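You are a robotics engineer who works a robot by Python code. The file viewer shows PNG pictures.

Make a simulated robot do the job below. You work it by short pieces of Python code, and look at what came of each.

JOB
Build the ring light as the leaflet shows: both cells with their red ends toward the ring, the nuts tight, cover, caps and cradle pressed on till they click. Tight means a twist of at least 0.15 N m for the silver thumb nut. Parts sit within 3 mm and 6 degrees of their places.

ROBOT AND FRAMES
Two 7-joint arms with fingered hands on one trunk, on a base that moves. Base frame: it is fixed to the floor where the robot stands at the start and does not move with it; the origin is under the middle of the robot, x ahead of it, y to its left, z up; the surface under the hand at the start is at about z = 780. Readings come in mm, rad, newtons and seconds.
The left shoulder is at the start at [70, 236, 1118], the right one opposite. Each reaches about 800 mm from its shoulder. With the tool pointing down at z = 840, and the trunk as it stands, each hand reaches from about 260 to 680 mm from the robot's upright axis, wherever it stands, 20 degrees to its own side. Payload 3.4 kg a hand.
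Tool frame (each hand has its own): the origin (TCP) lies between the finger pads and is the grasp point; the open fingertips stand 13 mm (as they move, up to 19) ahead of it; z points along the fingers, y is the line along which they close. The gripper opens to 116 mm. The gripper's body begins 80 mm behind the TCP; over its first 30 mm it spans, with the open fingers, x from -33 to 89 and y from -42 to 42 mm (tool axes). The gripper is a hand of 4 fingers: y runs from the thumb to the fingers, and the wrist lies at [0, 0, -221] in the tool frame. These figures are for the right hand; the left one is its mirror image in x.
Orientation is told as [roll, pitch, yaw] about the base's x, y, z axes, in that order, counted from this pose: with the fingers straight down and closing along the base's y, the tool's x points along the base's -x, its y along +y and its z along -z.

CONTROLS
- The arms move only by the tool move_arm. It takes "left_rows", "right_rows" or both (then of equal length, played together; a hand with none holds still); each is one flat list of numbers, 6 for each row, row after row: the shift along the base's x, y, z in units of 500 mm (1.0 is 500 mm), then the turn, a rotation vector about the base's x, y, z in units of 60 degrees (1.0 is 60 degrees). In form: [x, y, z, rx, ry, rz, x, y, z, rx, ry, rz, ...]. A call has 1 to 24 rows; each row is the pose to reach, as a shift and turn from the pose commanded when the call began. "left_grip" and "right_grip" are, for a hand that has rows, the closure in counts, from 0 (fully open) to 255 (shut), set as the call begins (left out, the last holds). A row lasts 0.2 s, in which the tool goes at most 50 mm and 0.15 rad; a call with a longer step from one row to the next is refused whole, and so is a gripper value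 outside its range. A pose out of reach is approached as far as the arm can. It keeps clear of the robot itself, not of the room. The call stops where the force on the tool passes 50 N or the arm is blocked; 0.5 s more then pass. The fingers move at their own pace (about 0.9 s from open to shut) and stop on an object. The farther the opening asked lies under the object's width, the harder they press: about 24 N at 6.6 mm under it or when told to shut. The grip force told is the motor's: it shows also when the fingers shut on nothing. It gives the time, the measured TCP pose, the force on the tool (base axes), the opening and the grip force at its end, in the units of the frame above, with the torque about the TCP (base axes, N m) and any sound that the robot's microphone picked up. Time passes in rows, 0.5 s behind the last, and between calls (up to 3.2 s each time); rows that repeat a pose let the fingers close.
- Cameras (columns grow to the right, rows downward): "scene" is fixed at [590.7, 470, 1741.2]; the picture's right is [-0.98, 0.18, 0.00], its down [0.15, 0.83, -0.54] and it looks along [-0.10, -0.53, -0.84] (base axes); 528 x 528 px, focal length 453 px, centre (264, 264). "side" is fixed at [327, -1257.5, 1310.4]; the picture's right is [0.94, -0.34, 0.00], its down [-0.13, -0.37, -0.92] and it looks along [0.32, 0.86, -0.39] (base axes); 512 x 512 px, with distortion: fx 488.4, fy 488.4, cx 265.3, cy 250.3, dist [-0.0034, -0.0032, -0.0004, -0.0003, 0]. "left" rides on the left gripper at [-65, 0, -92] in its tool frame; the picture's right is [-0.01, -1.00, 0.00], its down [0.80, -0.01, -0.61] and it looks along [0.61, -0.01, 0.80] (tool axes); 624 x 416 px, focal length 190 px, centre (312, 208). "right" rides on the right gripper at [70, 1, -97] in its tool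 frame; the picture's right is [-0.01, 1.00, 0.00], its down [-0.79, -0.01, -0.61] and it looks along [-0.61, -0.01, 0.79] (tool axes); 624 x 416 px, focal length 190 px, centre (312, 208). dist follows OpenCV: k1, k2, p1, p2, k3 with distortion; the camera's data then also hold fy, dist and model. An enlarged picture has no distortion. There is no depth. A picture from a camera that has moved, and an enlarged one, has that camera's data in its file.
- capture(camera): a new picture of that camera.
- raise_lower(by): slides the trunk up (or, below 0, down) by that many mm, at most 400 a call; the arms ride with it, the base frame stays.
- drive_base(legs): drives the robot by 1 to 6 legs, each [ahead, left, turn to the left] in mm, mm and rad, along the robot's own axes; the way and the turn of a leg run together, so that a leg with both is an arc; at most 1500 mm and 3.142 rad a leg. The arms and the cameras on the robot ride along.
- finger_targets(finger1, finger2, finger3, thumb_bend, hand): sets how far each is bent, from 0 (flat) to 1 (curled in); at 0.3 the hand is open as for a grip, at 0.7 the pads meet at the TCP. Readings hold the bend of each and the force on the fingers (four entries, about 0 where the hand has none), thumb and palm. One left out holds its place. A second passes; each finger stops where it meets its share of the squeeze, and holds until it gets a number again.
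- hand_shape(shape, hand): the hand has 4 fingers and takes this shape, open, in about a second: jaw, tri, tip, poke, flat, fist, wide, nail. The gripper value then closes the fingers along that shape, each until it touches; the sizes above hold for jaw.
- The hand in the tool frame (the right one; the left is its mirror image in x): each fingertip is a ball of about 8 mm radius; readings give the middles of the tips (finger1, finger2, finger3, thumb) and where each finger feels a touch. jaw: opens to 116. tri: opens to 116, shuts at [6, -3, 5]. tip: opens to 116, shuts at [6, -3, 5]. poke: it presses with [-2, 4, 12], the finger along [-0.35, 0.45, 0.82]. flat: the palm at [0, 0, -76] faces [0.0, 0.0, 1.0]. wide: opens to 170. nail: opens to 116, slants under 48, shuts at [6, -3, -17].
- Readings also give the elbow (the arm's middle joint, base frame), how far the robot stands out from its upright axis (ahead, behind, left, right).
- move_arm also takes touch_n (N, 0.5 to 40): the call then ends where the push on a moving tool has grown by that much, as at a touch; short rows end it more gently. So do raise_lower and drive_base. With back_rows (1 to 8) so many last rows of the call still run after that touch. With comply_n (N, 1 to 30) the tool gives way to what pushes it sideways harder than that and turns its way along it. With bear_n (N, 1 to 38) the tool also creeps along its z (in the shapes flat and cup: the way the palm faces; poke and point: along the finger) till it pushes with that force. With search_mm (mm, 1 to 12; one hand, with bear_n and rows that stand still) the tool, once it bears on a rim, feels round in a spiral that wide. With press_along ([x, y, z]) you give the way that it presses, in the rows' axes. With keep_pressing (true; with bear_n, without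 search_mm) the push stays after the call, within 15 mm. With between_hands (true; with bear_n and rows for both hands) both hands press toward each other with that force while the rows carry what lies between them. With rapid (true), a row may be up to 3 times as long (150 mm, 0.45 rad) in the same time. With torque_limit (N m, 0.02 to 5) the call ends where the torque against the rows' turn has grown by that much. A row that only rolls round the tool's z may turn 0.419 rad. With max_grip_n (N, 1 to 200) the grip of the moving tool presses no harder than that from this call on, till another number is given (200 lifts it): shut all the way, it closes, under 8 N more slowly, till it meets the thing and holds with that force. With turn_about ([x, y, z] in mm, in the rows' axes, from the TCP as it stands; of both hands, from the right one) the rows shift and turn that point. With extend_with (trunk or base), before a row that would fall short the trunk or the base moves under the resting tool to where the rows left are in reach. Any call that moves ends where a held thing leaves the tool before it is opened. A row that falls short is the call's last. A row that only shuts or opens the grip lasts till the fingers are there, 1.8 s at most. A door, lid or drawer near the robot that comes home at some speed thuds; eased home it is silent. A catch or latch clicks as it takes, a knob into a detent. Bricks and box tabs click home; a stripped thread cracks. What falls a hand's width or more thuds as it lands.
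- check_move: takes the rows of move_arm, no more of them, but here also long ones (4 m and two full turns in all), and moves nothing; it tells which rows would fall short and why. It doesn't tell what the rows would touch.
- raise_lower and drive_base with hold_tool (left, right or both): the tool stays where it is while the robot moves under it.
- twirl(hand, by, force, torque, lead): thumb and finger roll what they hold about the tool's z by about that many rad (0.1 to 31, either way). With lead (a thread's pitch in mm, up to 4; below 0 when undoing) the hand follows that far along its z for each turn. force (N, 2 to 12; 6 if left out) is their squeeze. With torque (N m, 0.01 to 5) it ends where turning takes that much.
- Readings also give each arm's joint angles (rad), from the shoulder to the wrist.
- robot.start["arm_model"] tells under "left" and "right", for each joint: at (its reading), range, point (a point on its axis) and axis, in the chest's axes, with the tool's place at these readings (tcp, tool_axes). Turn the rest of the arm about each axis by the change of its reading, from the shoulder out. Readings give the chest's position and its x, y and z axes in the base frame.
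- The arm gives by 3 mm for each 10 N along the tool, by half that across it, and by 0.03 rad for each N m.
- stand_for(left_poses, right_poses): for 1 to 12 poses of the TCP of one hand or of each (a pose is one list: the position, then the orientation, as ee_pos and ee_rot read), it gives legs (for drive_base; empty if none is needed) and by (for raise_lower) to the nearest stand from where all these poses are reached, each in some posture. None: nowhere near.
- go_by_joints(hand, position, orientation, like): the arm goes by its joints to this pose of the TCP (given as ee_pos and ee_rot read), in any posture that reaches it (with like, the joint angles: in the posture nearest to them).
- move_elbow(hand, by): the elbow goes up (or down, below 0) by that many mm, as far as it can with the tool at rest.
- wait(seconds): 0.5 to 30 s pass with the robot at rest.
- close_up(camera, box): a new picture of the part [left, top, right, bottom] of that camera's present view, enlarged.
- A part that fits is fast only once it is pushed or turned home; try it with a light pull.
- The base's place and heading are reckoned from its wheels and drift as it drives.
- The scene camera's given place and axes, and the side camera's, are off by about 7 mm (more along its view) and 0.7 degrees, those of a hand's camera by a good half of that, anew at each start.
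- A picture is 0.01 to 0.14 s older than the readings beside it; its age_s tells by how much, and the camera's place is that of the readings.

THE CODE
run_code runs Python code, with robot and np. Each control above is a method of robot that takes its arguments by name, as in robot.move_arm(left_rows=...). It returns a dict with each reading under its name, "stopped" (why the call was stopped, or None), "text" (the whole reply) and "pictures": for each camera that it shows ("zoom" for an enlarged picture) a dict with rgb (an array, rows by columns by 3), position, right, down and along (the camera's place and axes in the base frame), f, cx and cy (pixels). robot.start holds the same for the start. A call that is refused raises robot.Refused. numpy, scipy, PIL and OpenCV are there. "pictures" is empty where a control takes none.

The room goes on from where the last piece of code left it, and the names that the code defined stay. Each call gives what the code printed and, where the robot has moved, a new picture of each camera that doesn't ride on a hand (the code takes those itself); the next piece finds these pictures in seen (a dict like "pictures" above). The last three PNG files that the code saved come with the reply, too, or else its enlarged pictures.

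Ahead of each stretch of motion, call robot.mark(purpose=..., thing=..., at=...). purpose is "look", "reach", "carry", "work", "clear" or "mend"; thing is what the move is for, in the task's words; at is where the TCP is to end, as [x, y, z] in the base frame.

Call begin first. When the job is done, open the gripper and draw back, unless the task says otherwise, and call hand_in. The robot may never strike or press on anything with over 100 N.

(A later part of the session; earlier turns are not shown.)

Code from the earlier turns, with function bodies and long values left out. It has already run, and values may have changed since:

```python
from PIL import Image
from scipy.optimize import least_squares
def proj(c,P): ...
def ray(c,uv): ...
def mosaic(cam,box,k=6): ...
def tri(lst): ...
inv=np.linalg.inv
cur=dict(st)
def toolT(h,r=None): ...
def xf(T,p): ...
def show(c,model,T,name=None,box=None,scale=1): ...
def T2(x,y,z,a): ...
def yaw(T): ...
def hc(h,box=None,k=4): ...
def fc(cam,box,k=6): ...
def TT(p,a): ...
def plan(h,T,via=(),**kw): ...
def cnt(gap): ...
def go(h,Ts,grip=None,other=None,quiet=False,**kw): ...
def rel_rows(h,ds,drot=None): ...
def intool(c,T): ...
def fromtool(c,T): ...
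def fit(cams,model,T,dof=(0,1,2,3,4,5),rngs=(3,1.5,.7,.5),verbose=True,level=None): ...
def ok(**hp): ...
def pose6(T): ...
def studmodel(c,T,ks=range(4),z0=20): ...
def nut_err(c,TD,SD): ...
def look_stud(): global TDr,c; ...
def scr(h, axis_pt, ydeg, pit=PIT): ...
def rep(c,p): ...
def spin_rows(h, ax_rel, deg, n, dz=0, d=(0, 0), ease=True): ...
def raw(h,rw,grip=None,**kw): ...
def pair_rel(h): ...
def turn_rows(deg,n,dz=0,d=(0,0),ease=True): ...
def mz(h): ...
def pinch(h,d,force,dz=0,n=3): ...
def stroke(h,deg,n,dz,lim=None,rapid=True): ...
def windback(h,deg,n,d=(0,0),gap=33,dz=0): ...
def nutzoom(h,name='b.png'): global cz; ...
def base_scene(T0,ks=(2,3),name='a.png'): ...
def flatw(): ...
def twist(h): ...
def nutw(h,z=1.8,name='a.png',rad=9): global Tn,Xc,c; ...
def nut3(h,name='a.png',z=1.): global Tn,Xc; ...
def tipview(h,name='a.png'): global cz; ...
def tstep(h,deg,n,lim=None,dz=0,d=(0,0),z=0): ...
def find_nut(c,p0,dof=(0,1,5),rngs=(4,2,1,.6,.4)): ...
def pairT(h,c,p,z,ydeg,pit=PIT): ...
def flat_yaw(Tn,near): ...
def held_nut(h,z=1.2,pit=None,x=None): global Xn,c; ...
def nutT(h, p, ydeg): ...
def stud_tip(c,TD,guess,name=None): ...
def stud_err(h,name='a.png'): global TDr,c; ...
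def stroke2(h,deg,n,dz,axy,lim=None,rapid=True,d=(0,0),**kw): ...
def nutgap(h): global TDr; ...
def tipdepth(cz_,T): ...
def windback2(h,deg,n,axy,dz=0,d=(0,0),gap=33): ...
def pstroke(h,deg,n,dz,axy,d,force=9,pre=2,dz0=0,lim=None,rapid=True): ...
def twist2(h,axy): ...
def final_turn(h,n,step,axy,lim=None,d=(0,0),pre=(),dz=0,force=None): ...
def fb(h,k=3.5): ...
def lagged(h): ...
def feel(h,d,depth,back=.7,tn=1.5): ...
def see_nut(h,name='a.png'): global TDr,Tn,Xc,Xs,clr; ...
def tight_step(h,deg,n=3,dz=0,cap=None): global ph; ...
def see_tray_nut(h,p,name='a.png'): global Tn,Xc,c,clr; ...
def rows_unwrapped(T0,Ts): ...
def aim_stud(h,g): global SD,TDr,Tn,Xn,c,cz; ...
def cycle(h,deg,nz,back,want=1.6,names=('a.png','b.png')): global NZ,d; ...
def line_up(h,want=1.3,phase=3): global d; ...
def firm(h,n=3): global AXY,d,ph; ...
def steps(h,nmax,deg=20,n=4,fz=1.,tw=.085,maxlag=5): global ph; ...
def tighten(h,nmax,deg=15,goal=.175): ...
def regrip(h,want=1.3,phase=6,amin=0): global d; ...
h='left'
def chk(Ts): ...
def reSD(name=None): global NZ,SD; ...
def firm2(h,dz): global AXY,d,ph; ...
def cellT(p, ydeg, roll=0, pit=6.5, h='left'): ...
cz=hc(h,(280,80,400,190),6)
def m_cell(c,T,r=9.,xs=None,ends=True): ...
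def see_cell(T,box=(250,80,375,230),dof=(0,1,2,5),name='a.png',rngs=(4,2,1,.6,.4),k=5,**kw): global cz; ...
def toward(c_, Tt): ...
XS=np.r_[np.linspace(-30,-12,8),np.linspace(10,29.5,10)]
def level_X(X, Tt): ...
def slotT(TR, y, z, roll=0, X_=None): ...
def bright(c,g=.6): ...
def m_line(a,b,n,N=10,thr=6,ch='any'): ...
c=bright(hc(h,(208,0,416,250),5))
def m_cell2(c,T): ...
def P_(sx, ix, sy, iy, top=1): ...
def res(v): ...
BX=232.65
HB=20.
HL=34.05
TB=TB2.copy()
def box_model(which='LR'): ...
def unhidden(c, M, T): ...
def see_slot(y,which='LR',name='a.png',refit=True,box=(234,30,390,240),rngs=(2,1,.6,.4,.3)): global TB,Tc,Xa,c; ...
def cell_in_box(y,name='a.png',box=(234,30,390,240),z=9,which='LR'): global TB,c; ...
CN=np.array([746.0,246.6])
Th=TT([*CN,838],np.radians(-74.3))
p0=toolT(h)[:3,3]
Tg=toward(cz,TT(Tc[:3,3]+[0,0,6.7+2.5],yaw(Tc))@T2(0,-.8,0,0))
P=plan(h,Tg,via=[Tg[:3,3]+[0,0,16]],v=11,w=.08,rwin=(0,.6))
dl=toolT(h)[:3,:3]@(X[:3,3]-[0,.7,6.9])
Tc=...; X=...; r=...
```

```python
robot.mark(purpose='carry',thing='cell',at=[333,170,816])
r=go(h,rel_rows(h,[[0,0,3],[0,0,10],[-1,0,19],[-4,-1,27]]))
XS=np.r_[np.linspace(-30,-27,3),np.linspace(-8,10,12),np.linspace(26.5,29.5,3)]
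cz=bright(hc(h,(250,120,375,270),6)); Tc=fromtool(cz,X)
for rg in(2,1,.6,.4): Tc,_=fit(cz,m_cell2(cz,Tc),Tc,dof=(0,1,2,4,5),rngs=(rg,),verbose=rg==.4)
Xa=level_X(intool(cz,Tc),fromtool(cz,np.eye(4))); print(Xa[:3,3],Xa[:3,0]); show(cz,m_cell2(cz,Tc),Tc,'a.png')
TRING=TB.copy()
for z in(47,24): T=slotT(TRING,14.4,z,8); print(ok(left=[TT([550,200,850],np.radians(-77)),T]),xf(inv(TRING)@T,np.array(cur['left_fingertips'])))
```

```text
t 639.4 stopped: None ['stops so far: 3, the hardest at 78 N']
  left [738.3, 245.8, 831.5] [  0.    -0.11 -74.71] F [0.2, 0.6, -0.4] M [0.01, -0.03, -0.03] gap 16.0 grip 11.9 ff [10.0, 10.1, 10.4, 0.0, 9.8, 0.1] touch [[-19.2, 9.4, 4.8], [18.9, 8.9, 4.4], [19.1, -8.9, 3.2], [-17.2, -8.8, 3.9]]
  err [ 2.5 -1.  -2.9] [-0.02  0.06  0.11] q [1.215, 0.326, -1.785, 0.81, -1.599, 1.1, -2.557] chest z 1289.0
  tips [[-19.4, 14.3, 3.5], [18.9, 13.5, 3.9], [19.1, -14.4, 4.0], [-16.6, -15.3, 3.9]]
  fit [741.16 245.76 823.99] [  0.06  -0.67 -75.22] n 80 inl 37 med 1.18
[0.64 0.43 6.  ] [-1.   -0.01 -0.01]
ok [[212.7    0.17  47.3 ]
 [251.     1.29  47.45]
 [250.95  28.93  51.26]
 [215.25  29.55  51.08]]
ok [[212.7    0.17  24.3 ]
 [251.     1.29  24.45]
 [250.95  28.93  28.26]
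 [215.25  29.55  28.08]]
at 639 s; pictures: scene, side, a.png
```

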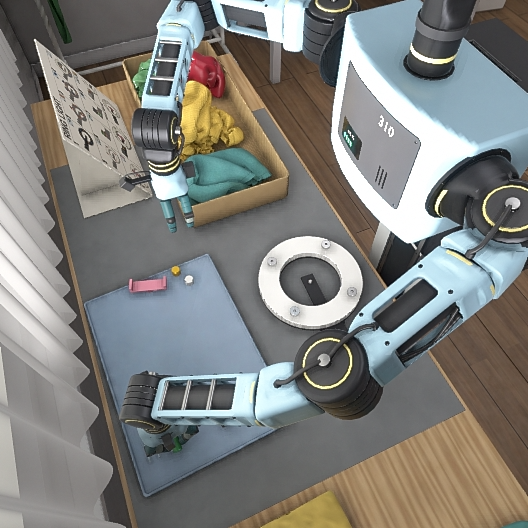

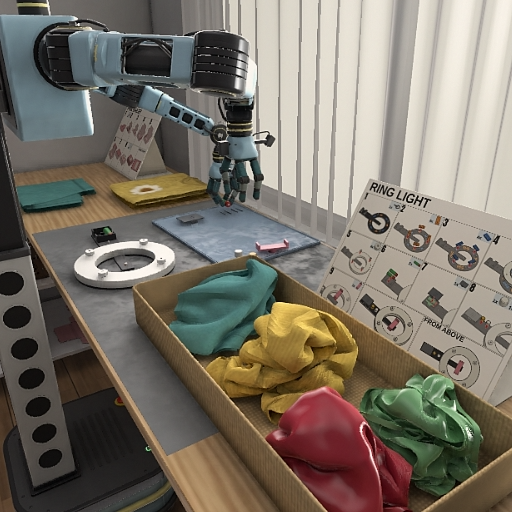

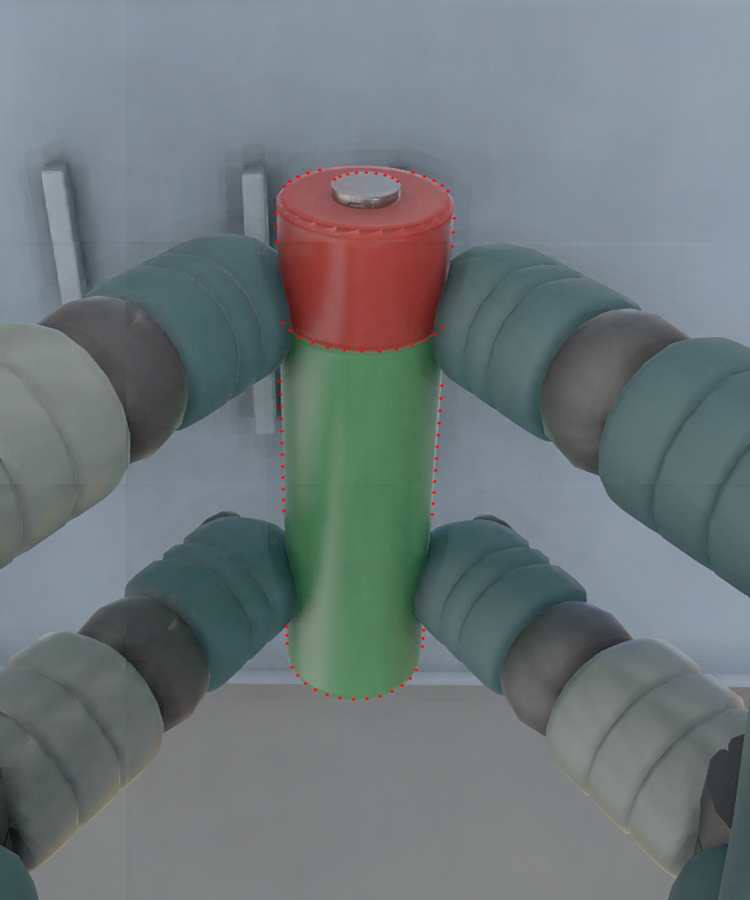

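```python
Th=slotT(TRING,14.4,44,8); p0=toolT(h)[:3,3]
P=plan(h,Th,via=[(p0+Th[:3,3])/2+[0,0,14]],v=36); print(len(P),ok(left=P))
r=go(h,P)
e=see_slot(14.6,rngs=(4,2,1,.6,.4,.3),box=(234,30,390,260))
```

```text
14 ok
t 643.3 stopped: None ['stops so far: 3, the hardest at 78 N']
  left [335.0, 168.6, 831.8] [ -8.54   0.34 -79.7 ] F [-0.3, 0.7, -1.1] M [-0.03, -0.04, 0.0] gap 15.8 grip 11.8 ff [9.1, 9.6, 9.5, 0.1, 8.7, 0.0] touch [[-18.1, 8.4, 5.0], [18.9, 8.5, 4.9], [17.8, -9.2, 5.1], [-17.5, -10.0, 4.9]]
  err [0.59 1.4  2.5 ] [ 0.39 -0.43 -0.12] q [1.084, 1.014, -2.213, 2.365, -2.436, 1.138, -1.548] chest z 1292.8
  tips [[-18.8, 13.3, 4.5], [18.9, 13.5, 3.9], [19.1, -14.4, 4.0], [-16.6, -15.3, 3.9]]
  fit [388.01 -56.53 782.86] [ 0.    0.   99.57] n 66 inl 45 med 0.5
  fit [335.21 169.67 824.25] [ -8.46  -0.27 -80.91] n 78 inl 58 med 0.38
  cell - seat (ring axes) [-0.83 -0.12 32.39] yaw -0.47 green end up -0.27 | nub gap 0.82 | in tool [0.64 0.19 6.75]
at 643 s; pictures: scene, side, a.png
```

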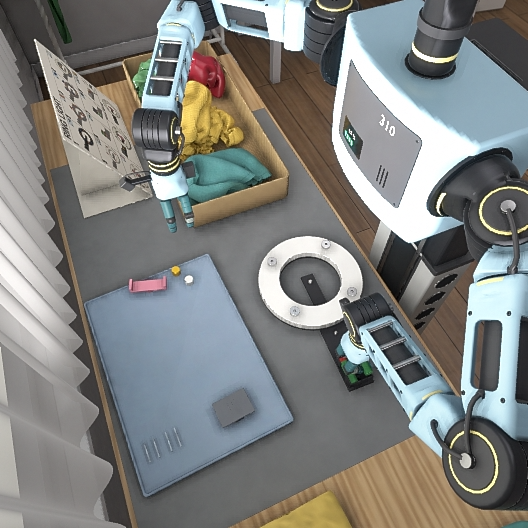

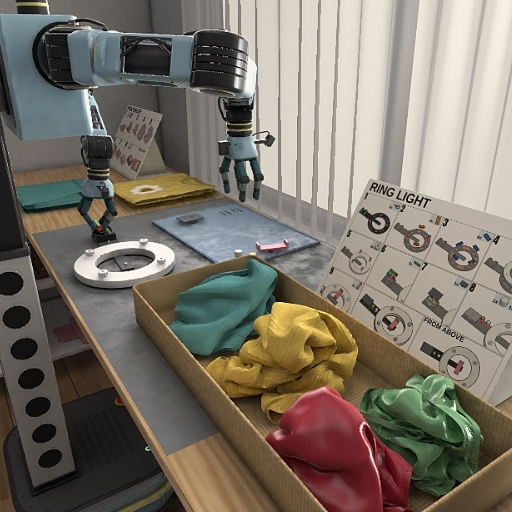

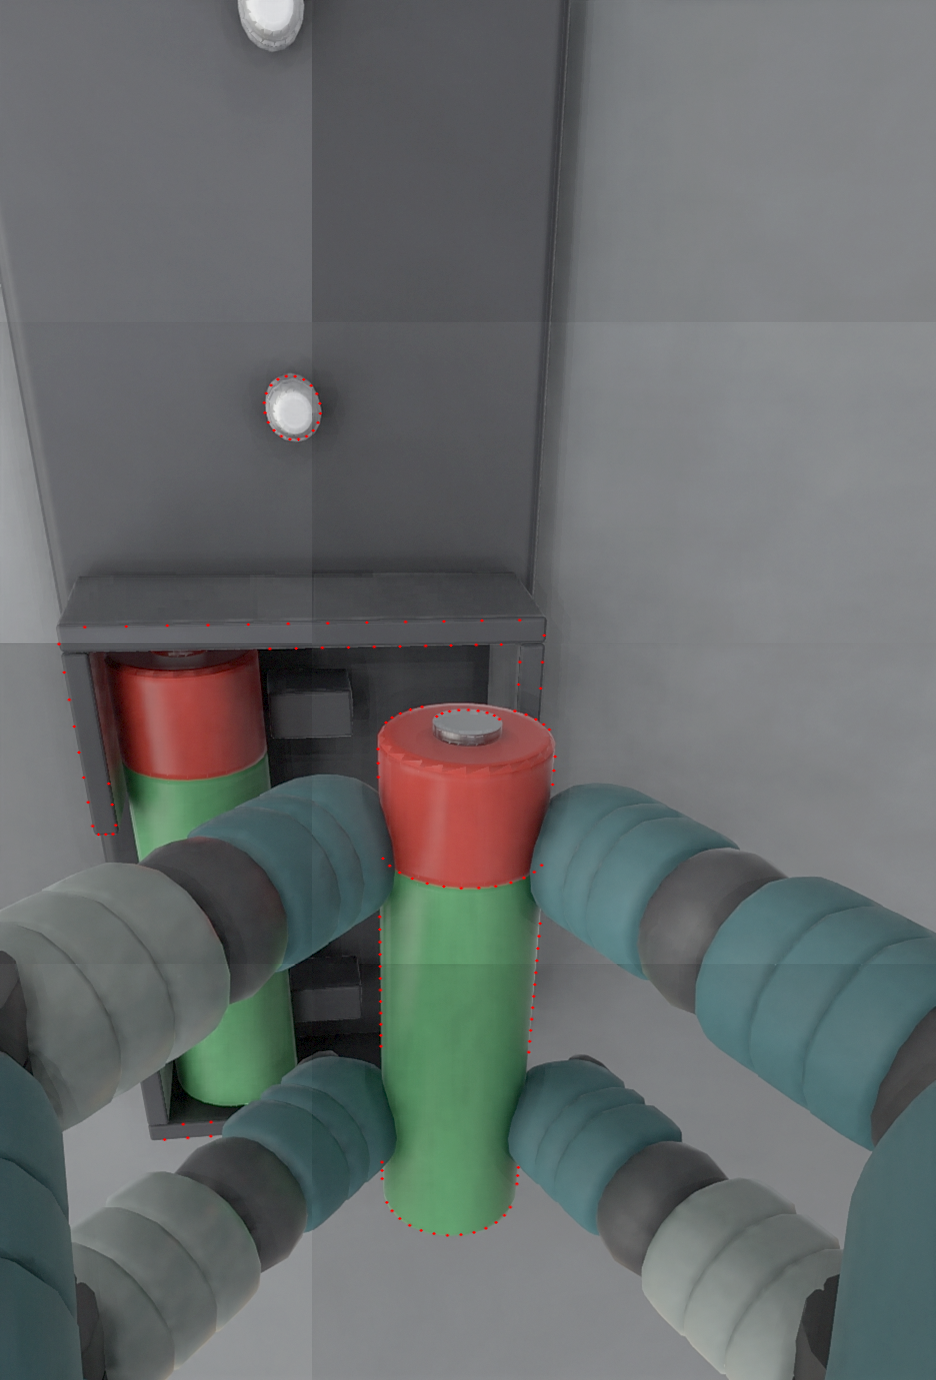

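```python
Tg=toward(c,slotT(TB,14.5,31,0))
P=plan(h,Tg,v=6,w=.05,n=3)
r=go(h,P); e=see_slot(14.5,box=(234,60,390,260))
```

```text
t 644.2 stopped: None ['stops so far: 3, the hardest at 78 N']
  left [335.0, 168.6, 822.4] [ -8.31   0.8  -79.18] F [0.6, -0.4, -0.6] M [0.01, 0.0, 0.03] gap 15.8 grip 11.9 ff [9.2, 9.6, 9.6, 0.0, 8.7, 0.0] touch [[-17.5, 7.6, 5.1], [19.3, 9.2, 5.1], [18.1, -9.0, 5.3], [-18.0, -10.0, 4.2]]
  err [-0.15  0.79 -0.99] [-0.22  0.18 -0.04] q [1.063, 0.991, -2.211, 2.332, -2.45, 1.129, -1.531] chest z 1292.8
  tips [[-18.8, 13.3, 4.5], [18.9, 13.5, 3.9], [19.1, -14.4, 4.0], [-16.6, -15.3, 3.9]]
  fit [388.07 -57.49 783.1 ] [ 0.    0.   99.62] n 63 inl 37 med 0.8
  fit [335.42 169.6  814.7 ] [  0.09   0.32 -80.41] n 78 inl 65 med 0.21
  cell - seat (ring axes) [ 0.05 -0.52 22.6 ] yaw -0.03 green end up 0.32 | nub gap 1.7 | in tool [0.63 0.2  6.73]
at 644 s; pictures: scene, side, a.png
```

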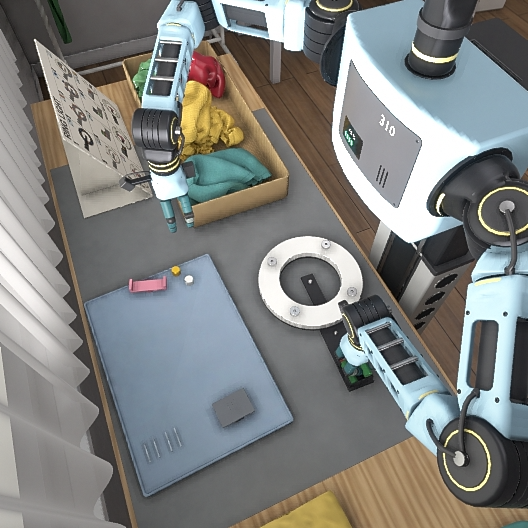

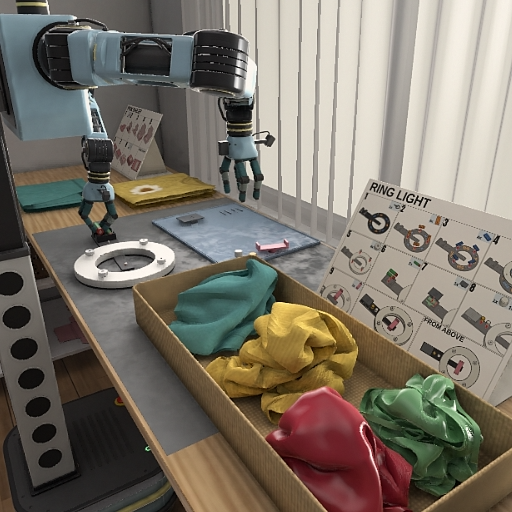

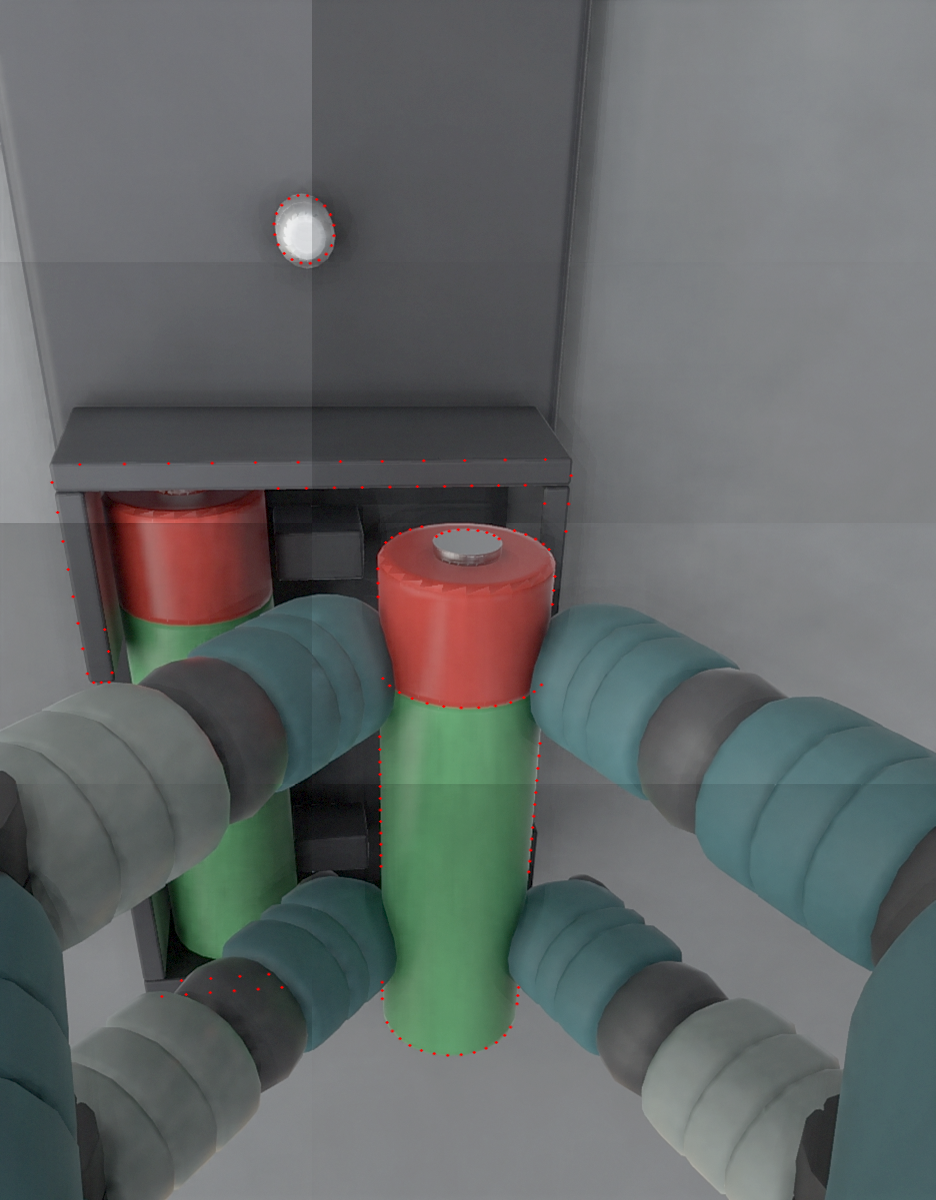

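```python
dl=-(TB[:3,:3]@[e[0]*.7,e[1]*.8,0])
r=go(h,rel_rows(h,[dl+[0,0,z] for z in(-2,-4,-5.7,-7.2,-8.3)]),touch_n=2.5)
e=see_slot(14.5,box=(234,60,390,260)); print(xf(inv(TB)@fromtool(c,np.eye(4)),np.array(cur['left_fingertips'])))
```

```text
t 645.5 stopped: stopped in row 4 (left hand): the force on the tool changed by as much as was asked; the commanded pose now lies on the row's line, as far along as the tool got ['stops so far: 3, the hardest at 78 N']
  left [336.1, 170.2, 820.3] [ -8.31   0.92 -79.18] F [-0.1, -0.5, -0.2] M [0.0, -0.01, -0.01] gap 15.8 grip 12.0 ff [9.1, 10.8, 10.8, 0.0, 8.8, 0.1] touch [[-17.9, 7.9, 5.2], [19.3, 8.4, 2.9], [18.4, -9.4, 5.3], [-18.5, -10.5, 4.6]]
  err [-1.51 -1.7  -6.2 ] [-0.11 -0.02 -0.  ] q [1.058, 0.99, -2.211, 2.325, -2.454, 1.127, -1.531] chest z 1292.8
  tips [[-18.8, 13.3, 4.5], [18.9, 13.5, 3.9], [19.1, -14.4, 4.0], [-16.6, -15.3, 3.9]]
  fit [388.69 -57.02 782.71] [ 0.    0.   99.58] n 65 inl 40 med 0.75
  fit [335.93 170.69 812.3 ] [ -0.04   0.83 -80.2 ] n 78 inl 64 med 0.16
  cell - seat (ring axes) [ 0.67 -0.37 20.59] yaw 0.21 green end up 0.83 | nub gap 2.32 | in tool [0.59 0.01 6.62]
[[214.2    0.3   29.38]
 [251.88   0.75  30.64]
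 [251.47  28.36  34.64]
 [215.76  28.54  34.21]]
at 645 s; pictures: scene, side, a.png
```

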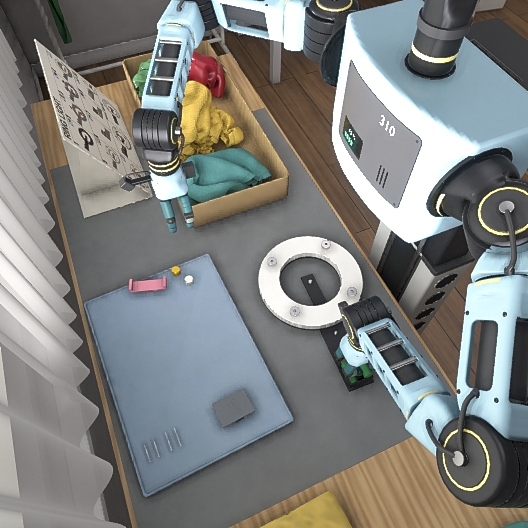

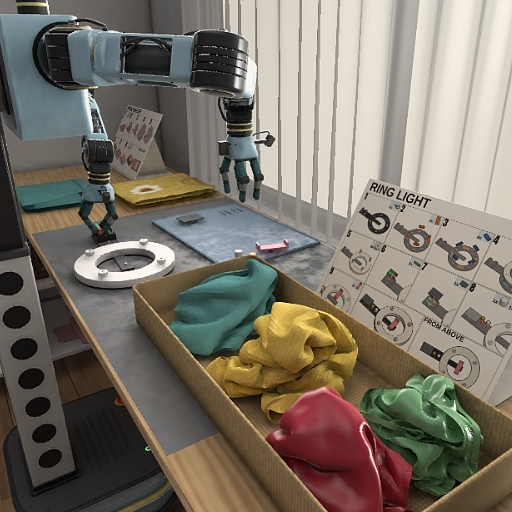

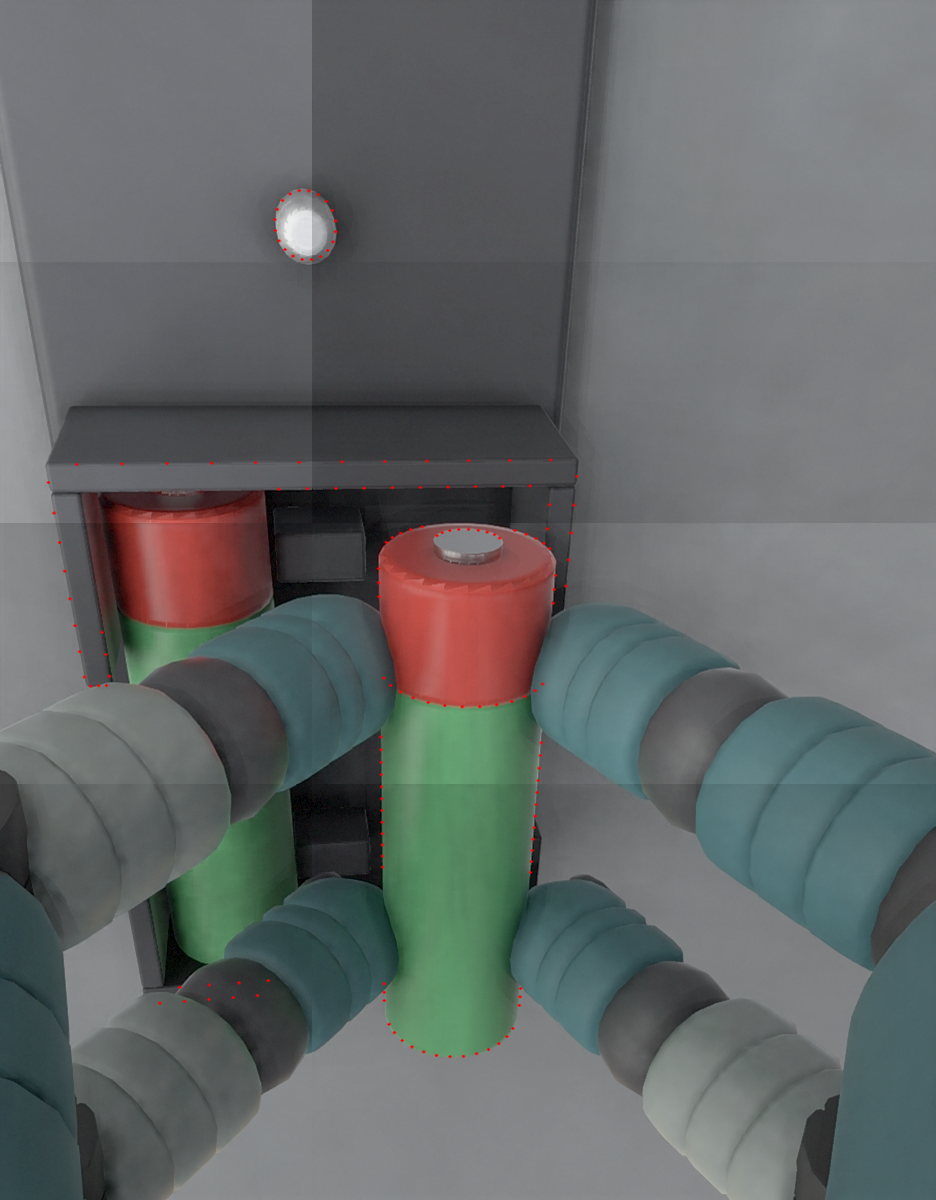

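```python
dl=TB[:3,:3]@[-1.35,.2,0]
r=go(h,rel_rows(h,[dl+[0,0,z] for z in(.4,-1.2,-3,-4.6,-6)]),touch_n=2.5)
e=see_slot(14.5,box=(234,60,390,260)); print(xf(inv(TB)@fromtool(c,np.eye(4)),np.array(cur['left_fingertips'])))
```

```text
t 647.3 stopped: stopped in row 5 (left hand): the force on the tool changed by as much as was asked; the commanded pose now lies on the row's line, as far along as the tool got ['stops so far: 3, the hardest at 78 N']
  left [336.8, 170.3, 815.4] [ -8.31   0.8  -79.18] F [-0.3, 0.1, 2.1] M [-0.03, 0.03, 0.0] gap 15.7 grip 11.5 ff [8.9, 10.7, 11.0, 0.1, 10.1, 0.1] touch [[-17.9, 7.9, 4.7], [18.6, 7.9, 3.3], [17.5, -9.6, 4.6], [-18.7, -11.0, 6.4]]
  err [-0.67 -1.46 -1.1 ] [0.11 0.02 0.  ] q [1.047, 0.977, -2.21, 2.302, -2.454, 1.114, -1.532] chest z 1292.8
  tips [[-18.8, 13.3, 4.5], [18.9, 13.5, 3.9], [19.1, -14.4, 4.0], [-16.6, -15.3, 3.9]]
  fit [391.29 -56.55 783.09] [  0.     0.   100.41] n 41 inl 20 med 1.01
  fit [336.89 168.18 807.1 ] [  0.02   0.48 -80.52] n 77 inl 66 med 0.17
  cell - seat (ring axes) [-1.79 -1.61 15.01] yaw -0.93 green end up 0.48 | nub gap -0.13 | in tool [ 0.62 -0.06  6.71]
[[211.52  -0.76  23.95]
 [249.21  -0.85  25.09]
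 [249.2   26.77  29.08]
 [213.49  27.45  28.77]]
at 647 s; pictures: scene, side, a.png
```

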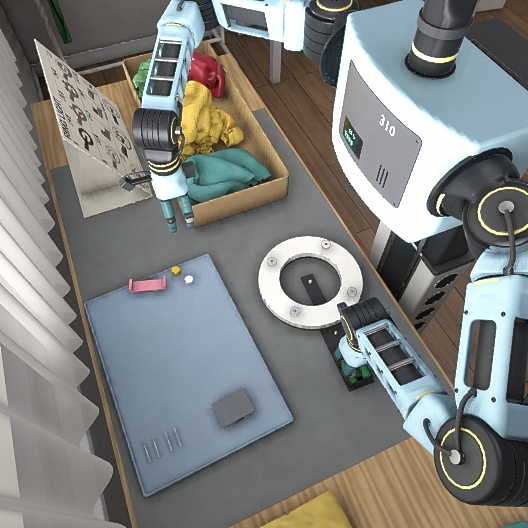

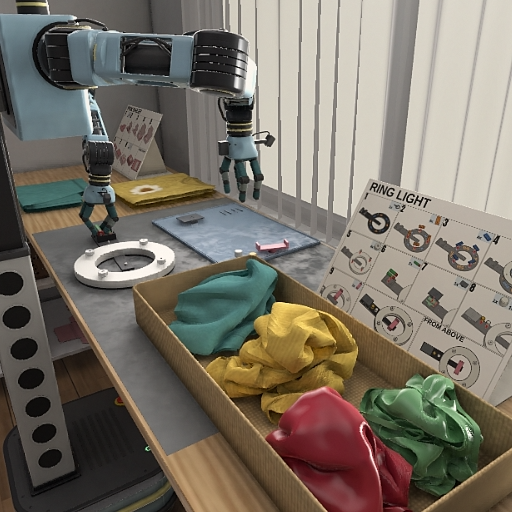

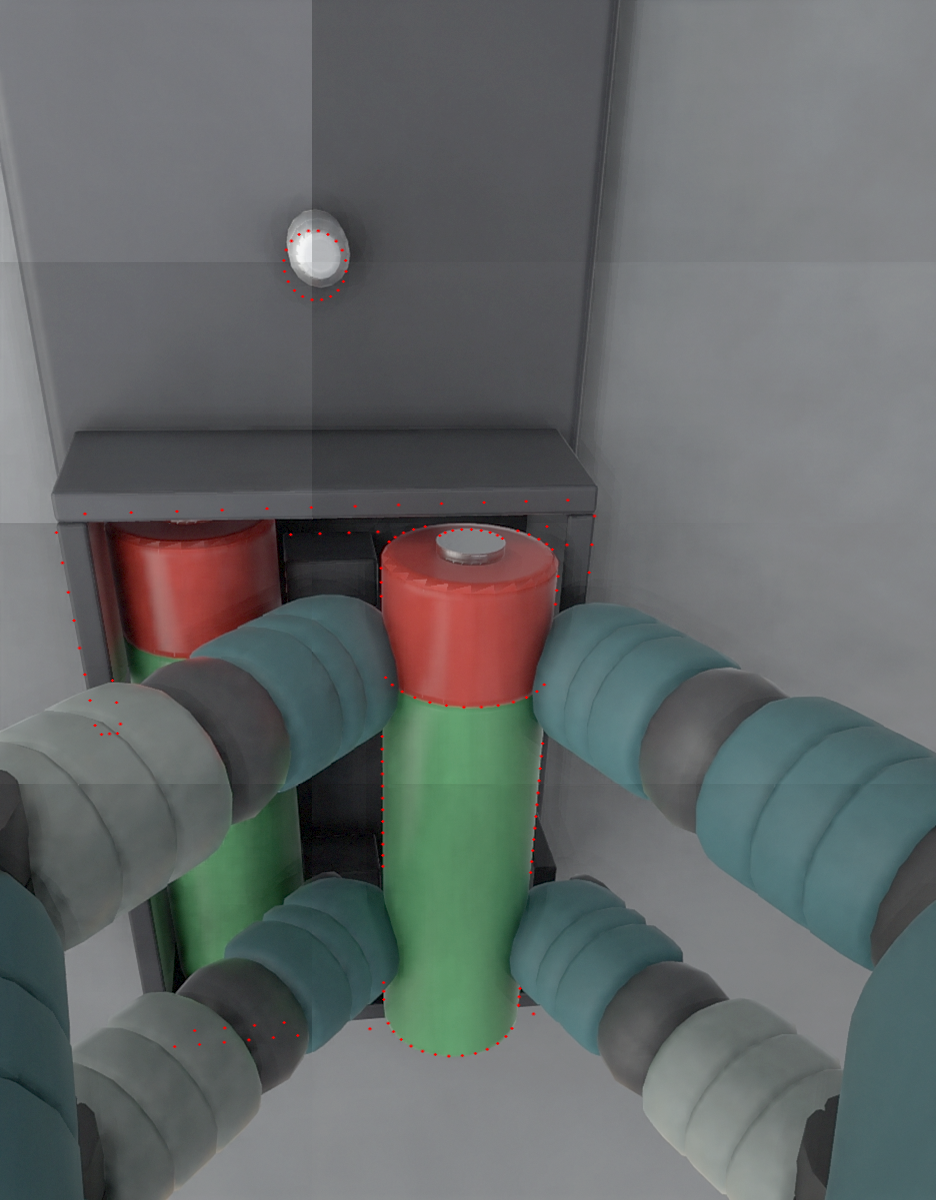

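```python
Q0=[BX,12.35,HL,24.3,HB,2.7]
def box_by_points(c,obs,T0):
    def res(v): T=T2(*v); return np.concatenate([proj(c,xf(T,np.array(f(Q0),float)))-np.array(p) for f,p in obs])
    s=least_squares(res,[*T0[:3,3],yaw(T0)],loss='soft_l1'); print(s.x[:3],np.degrees(s.x[3]),res(s.x).round(1)); return T2(*s.x)
TB=box_by_points(c,[(P_(-1,2,-1,2),(54,494)),(P_(-1,2,1,2),(596,484)),(P_(-1,1,-1,2),(58,523)),(P_(-1,1,1,2),(595,513)),(P_(-1,2,-1,2,0),(76,431)),(P_(-1,2,1,2,0),(556,429)),(lambda q:[177,0,6.2],(319,254)),(P_(1,2,-1,2),(147,1020))],TB)
Q=inv(TB)@Tc; print(Q[:3,3]-[BX,14.75,9],np.degrees(yaw(Q)),'nub gap',xf(Q,np.array([32.4,0,0]))[0]-(BX-HL)); print(xf(inv(TB)@fromtool(c,np.eye(4)),np.array(cur['left_fingertips'])))
```

```text
[388.44 -58.3  781.88] 99.56017671227562 [-0.6 -0.3  0.   3.2  0.4 -1.8 -1.8  0.   0.7  0.3 -1.   0.2  0.4 -1.9  4.8 13.9]
[-0.75 -1.53 16.22] 179.92591923164917 nub gap 0.8974830298215011
[[212.76  -0.71  25.16]
 [250.45  -0.24  26.29]
 [250.02  27.37  30.28]
 [214.31  27.52  29.97]]
at 647 s; pictures: none, as the robot has not moved
```

```python
dl=TB[:3,:3]@[.2,1.3,.2]
r=go(h,rel_rows(h,[dl]),quiet=True)
p=toolT(h)[:3,3]; robot.mark(purpose='clear',thing='cell',at=[float(p[0]),float(p[1]),float(p[2]+30)])
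r=go(h,rel_rows(h,[[0,0,0]]*2),grip=cnt(22.5))
cell_in_box(14.75,box=(234,60,390,260))
```

```text
t 648.9 stopped: None ['stops so far: 3, the hardest at 78 N']
  left [334.9, 169.2, 814.5] [ -8.31   0.8  -79.18] F [-0.9, 0.1, 0.1] M [0.03, -0.01, -0.04] gap 22.9 grip 0.1 ff [0.3, 0.0, 0.0, 0.0, 0.0, 0.0] touch [[-19.2, 24.0, 9.3], None, None, None]
  err [ 0.2  0.1 -0.1] [0. 0. 0.] q [1.044, 0.976, -2.21, 2.304, -2.461, 1.117, -1.527] chest z 1292.8
  tips [[-18.9, 18.8, 4.4], [19.4, 18.2, 3.2], [19.3, -18.4, 3.9], [-18.4, -19.0, 4.0]]
  fit [387.67 -56.87 782.87] [ 0.    0.   99.62] n 82 inl 49 med 0.8
  fit [334.89 169.68 793.03] [ -0.     0.09 -80.8 ] n 60 inl 54 med 0.11
  cell - seat [-0.47 -0.55  1.16] yaw -0.42 green end up 0.09
at 649 s; pictures: scene, side, a.png
```

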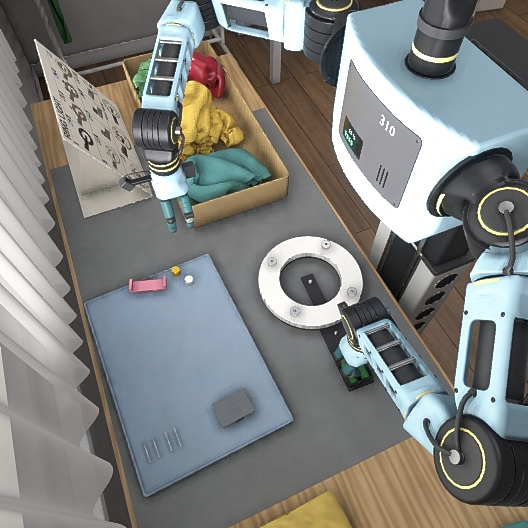

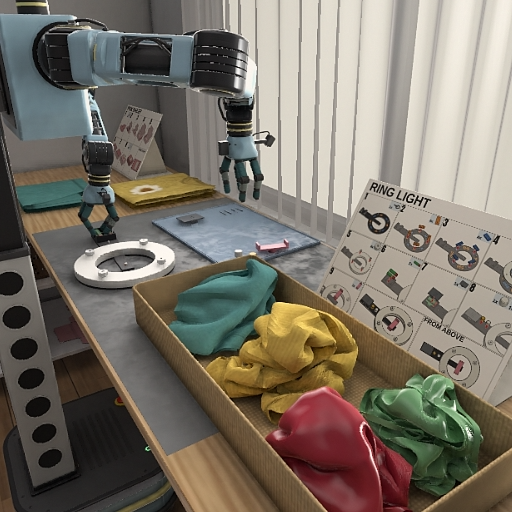

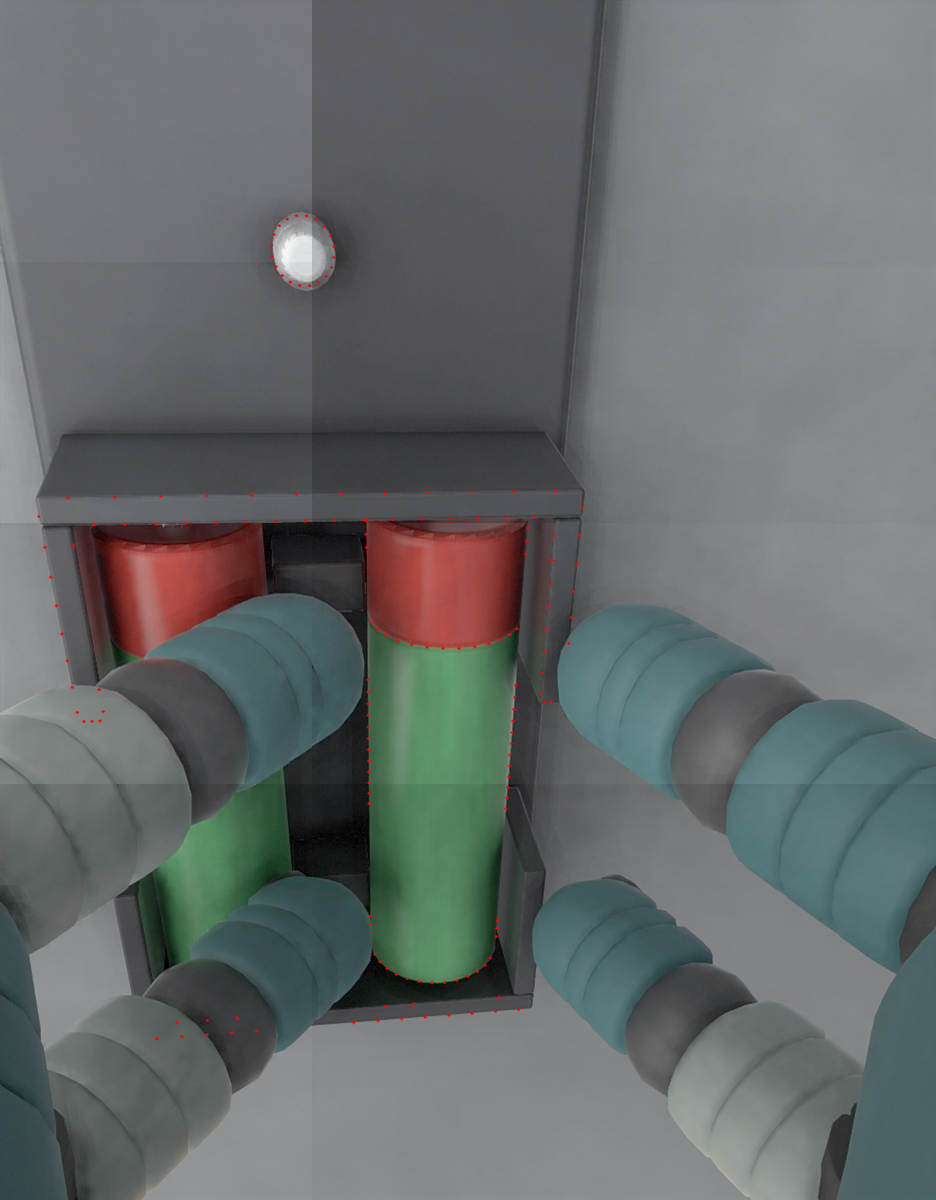

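```python
cs=bright(fc('scene',(205,378,265,438),6),.8); Image.fromarray(cs['rgb'].astype(np.uint8)).resize((900,900),Image.LANCZOS).save('a.png')
cd=bright(fc('side',(170,203,210,233),6),.7); Image.fromarray(cd['rgb'].astype(np.uint8)).resize((1000,int(1000*cd['rgb'].shape[0]/cd['rgb'].shape[1])),Image.LANCZOS).save('b.png'); print(cs['rgb'].shape,cd['rgb'].shape)
m=mosaic('side',(410,272,490,330),6); Image.fromarray(m['rgb'].astype(np.uint8)).resize((1100,int(1100*m['rgb'].shape[0]/m['rgb'].shape[1])),Image.LANCZOS).save('c.png')
```

```text
(528, 528, 3) (512, 512, 3)
at 649 s; pictures: a.png, b.png, c.png
```

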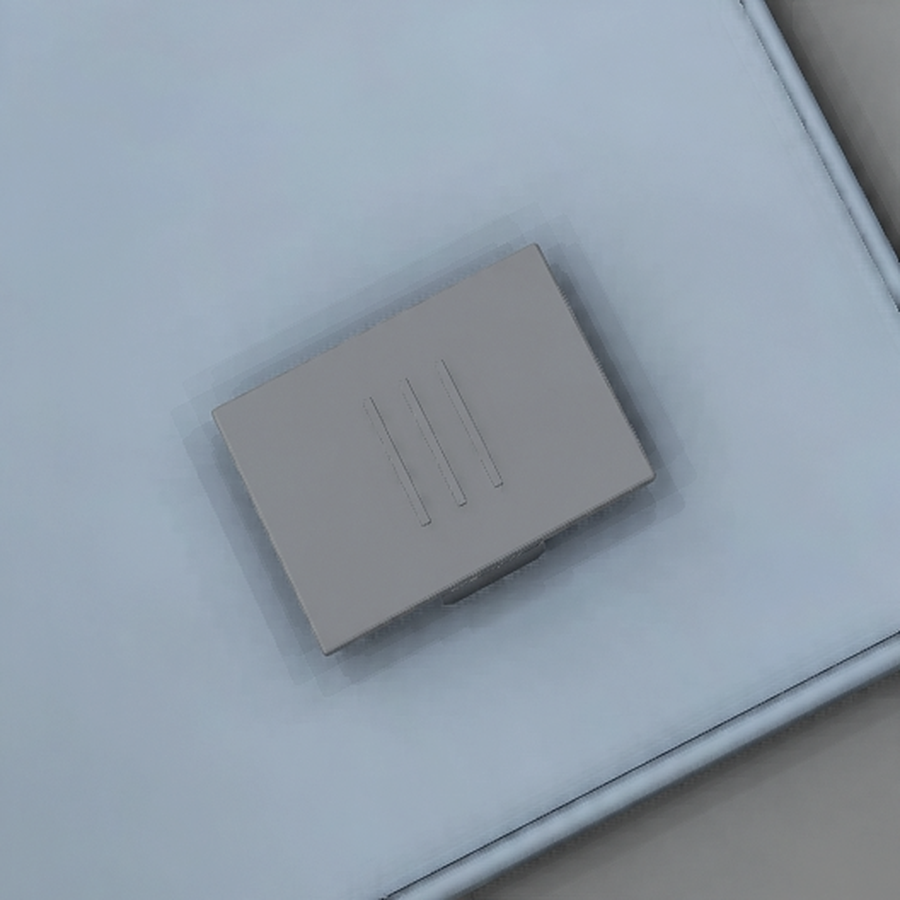

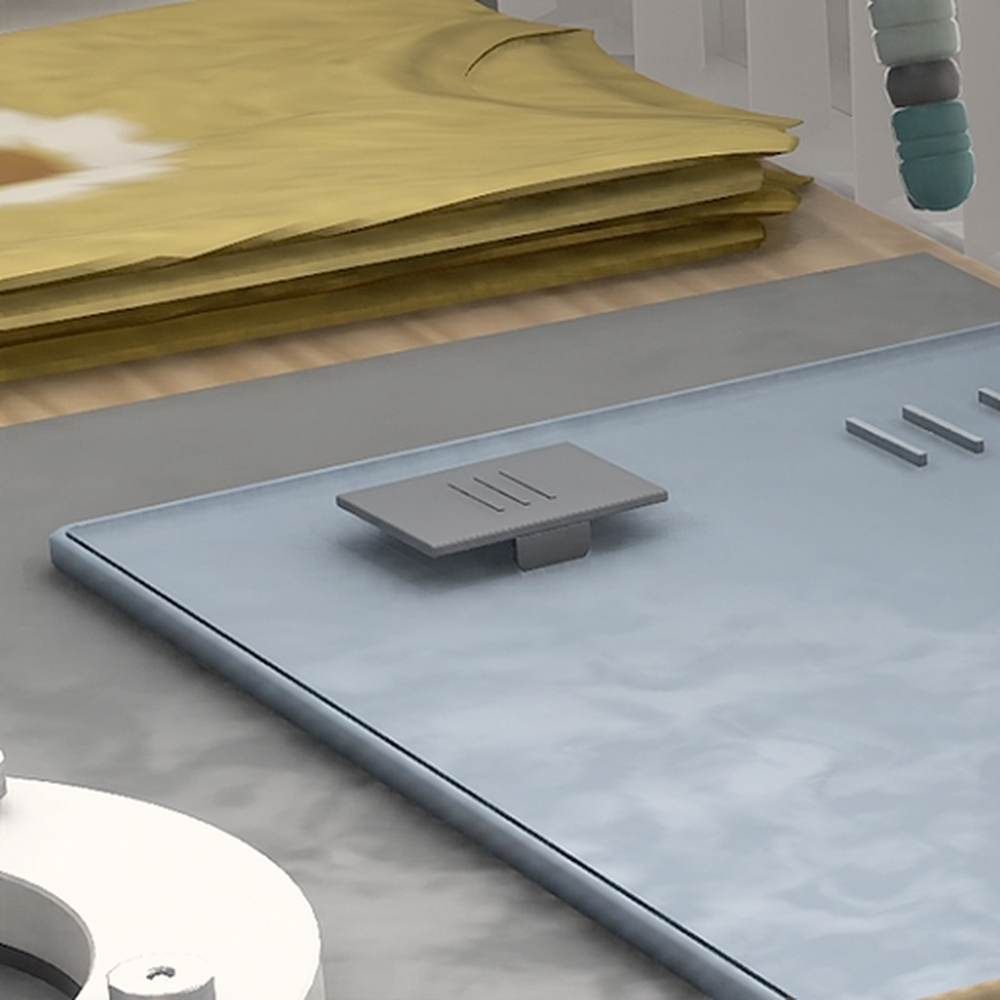

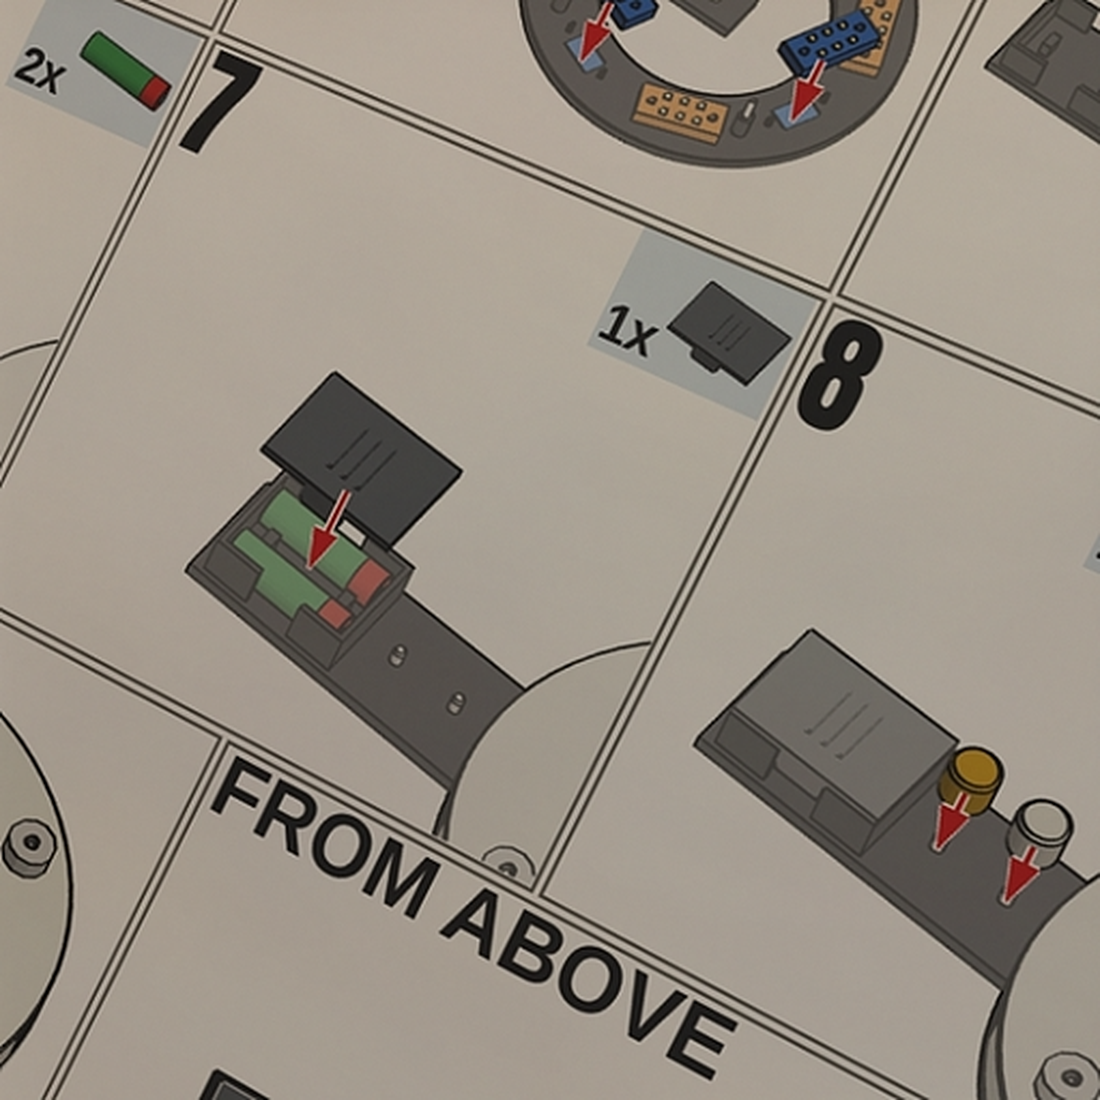

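```python
sa=528/900; sb=512/1000
prs=[((212,410),(667,490)),((536,241),(436,549)),((656,473),(336,497)),((326,651),(568,442))]
C=[]
for a,b in prs:
    X_,er=tri([(cs,np.array(a)*sa),(cd,np.array(b)*sb)]); C.append(X_); print(X_,er)
C=np.array(C); ctr=C.mean(0); u=(C[0]-C[1]+C[3]-C[2])/2; v=(C[3]-C[0]+C[2]-C[1])/2; print(ctr,np.linalg.norm(u),np.linalg.norm(v),np.degrees(np.arctan2(u[1],u[0])))
TCv=T2(*ctr,np.arctan2(u[1],u[0])); W=np.linalg.norm(v)
def on_plane(c_,px,T,yv):
    Ti=inv(T); o=xf(Ti,c_['position']); d_=Ti[:3,:3]@ray(c_,np.array(px,float)); return o+d_*(yv-o[1])/d_[1]
for px in[(436,559),(667,500),(519,538),(590,522),(520,565),(526,571),(586,557),(591,549)]: print(px,on_plane(cd,np.array(px)*sb,TCv,-W/2).round(1))
for px in[(328,657),(655,481),(444,601),(448,605),(541,557),(545,544)]: print(px,on_plane(cs,np.array(px)*sa,TCv,W/2).round(1))
```

```text
[657.71 196.34 800.06] [0.04, 0.04]
[588.71 174.21 799.44] [0.49, 0.49]
[572.27 225.04 799.7 ] [0.05, 0.05]
[641.72 246.87 799.92] [0.1, 0.1]
[615.1  210.61 799.78] 72.63046734032784 53.21253666521922 17.615613998520303
(436, 559) [-35.8 -26.6  -3.2]
(667, 500) [ 36.  -26.6  -2.5]
(519, 538) [-10.4 -26.6  -3. ]
(590, 522) [ 11.6 -26.6  -3.4]
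(520, 565) [-10.7 -26.6 -10.7]
(526, 571) [ -9.  -26.6 -12.8]
(586, 557) [  9.7 -26.6 -13. ]
(591, 549) [ 11.4 -26.6 -11.1]
(328, 657) [36.3 26.6 -4.6]
(655, 481) [-36.2  26.6  -6. ]
(444, 601) [11.2 26.6 -9.7]
(448, 605) [ 10.6  26.6 -14.2]
(541, 557) [-10.1  26.6 -16.1]
(545, 544) [-11.4  26.6  -8.3]
at 649 s; pictures: none, as the robot has not moved
```

```python
TRING=TB.copy(); bc=xf(TRING,np.array([BX,0,0.])); print(bc)
Tp=TT([615.1,210.6,842],np.radians(-72.4))
for yd in(9.6,-170.4):
    mids=[Tp,TT([480,190,850],np.radians((-72.4+yd)/2))]
    r=robot.check_move(left_rows=rows_unwrapped(toolT(h),mids+[TT([*bc[:2],842],np.radians(yd)),TT([*bc[:2],803],np.radians(yd))])); print(yd,r['text'][:300])
```

```text
[348.8  172.51 782.87]
9.6 every row is in reach
left fingertips at the last pose, as now bent (base frame): [[364.0, 193.0, 801.0], [327.0, 187.0, 801.0], [333.0, 151.0, 801.0], [369.0, 156.0, 801.0]]
-170.4 every row is in reach
left fingertips at the last pose, as now bent (base frame): [[333.0, 151.0, 801.0], [370.0, 158.0, 801.0], [364.0, 193.0, 801.0], [327.0, 188.0, 801.0]]
at 649 s; pictures: scene, side
```

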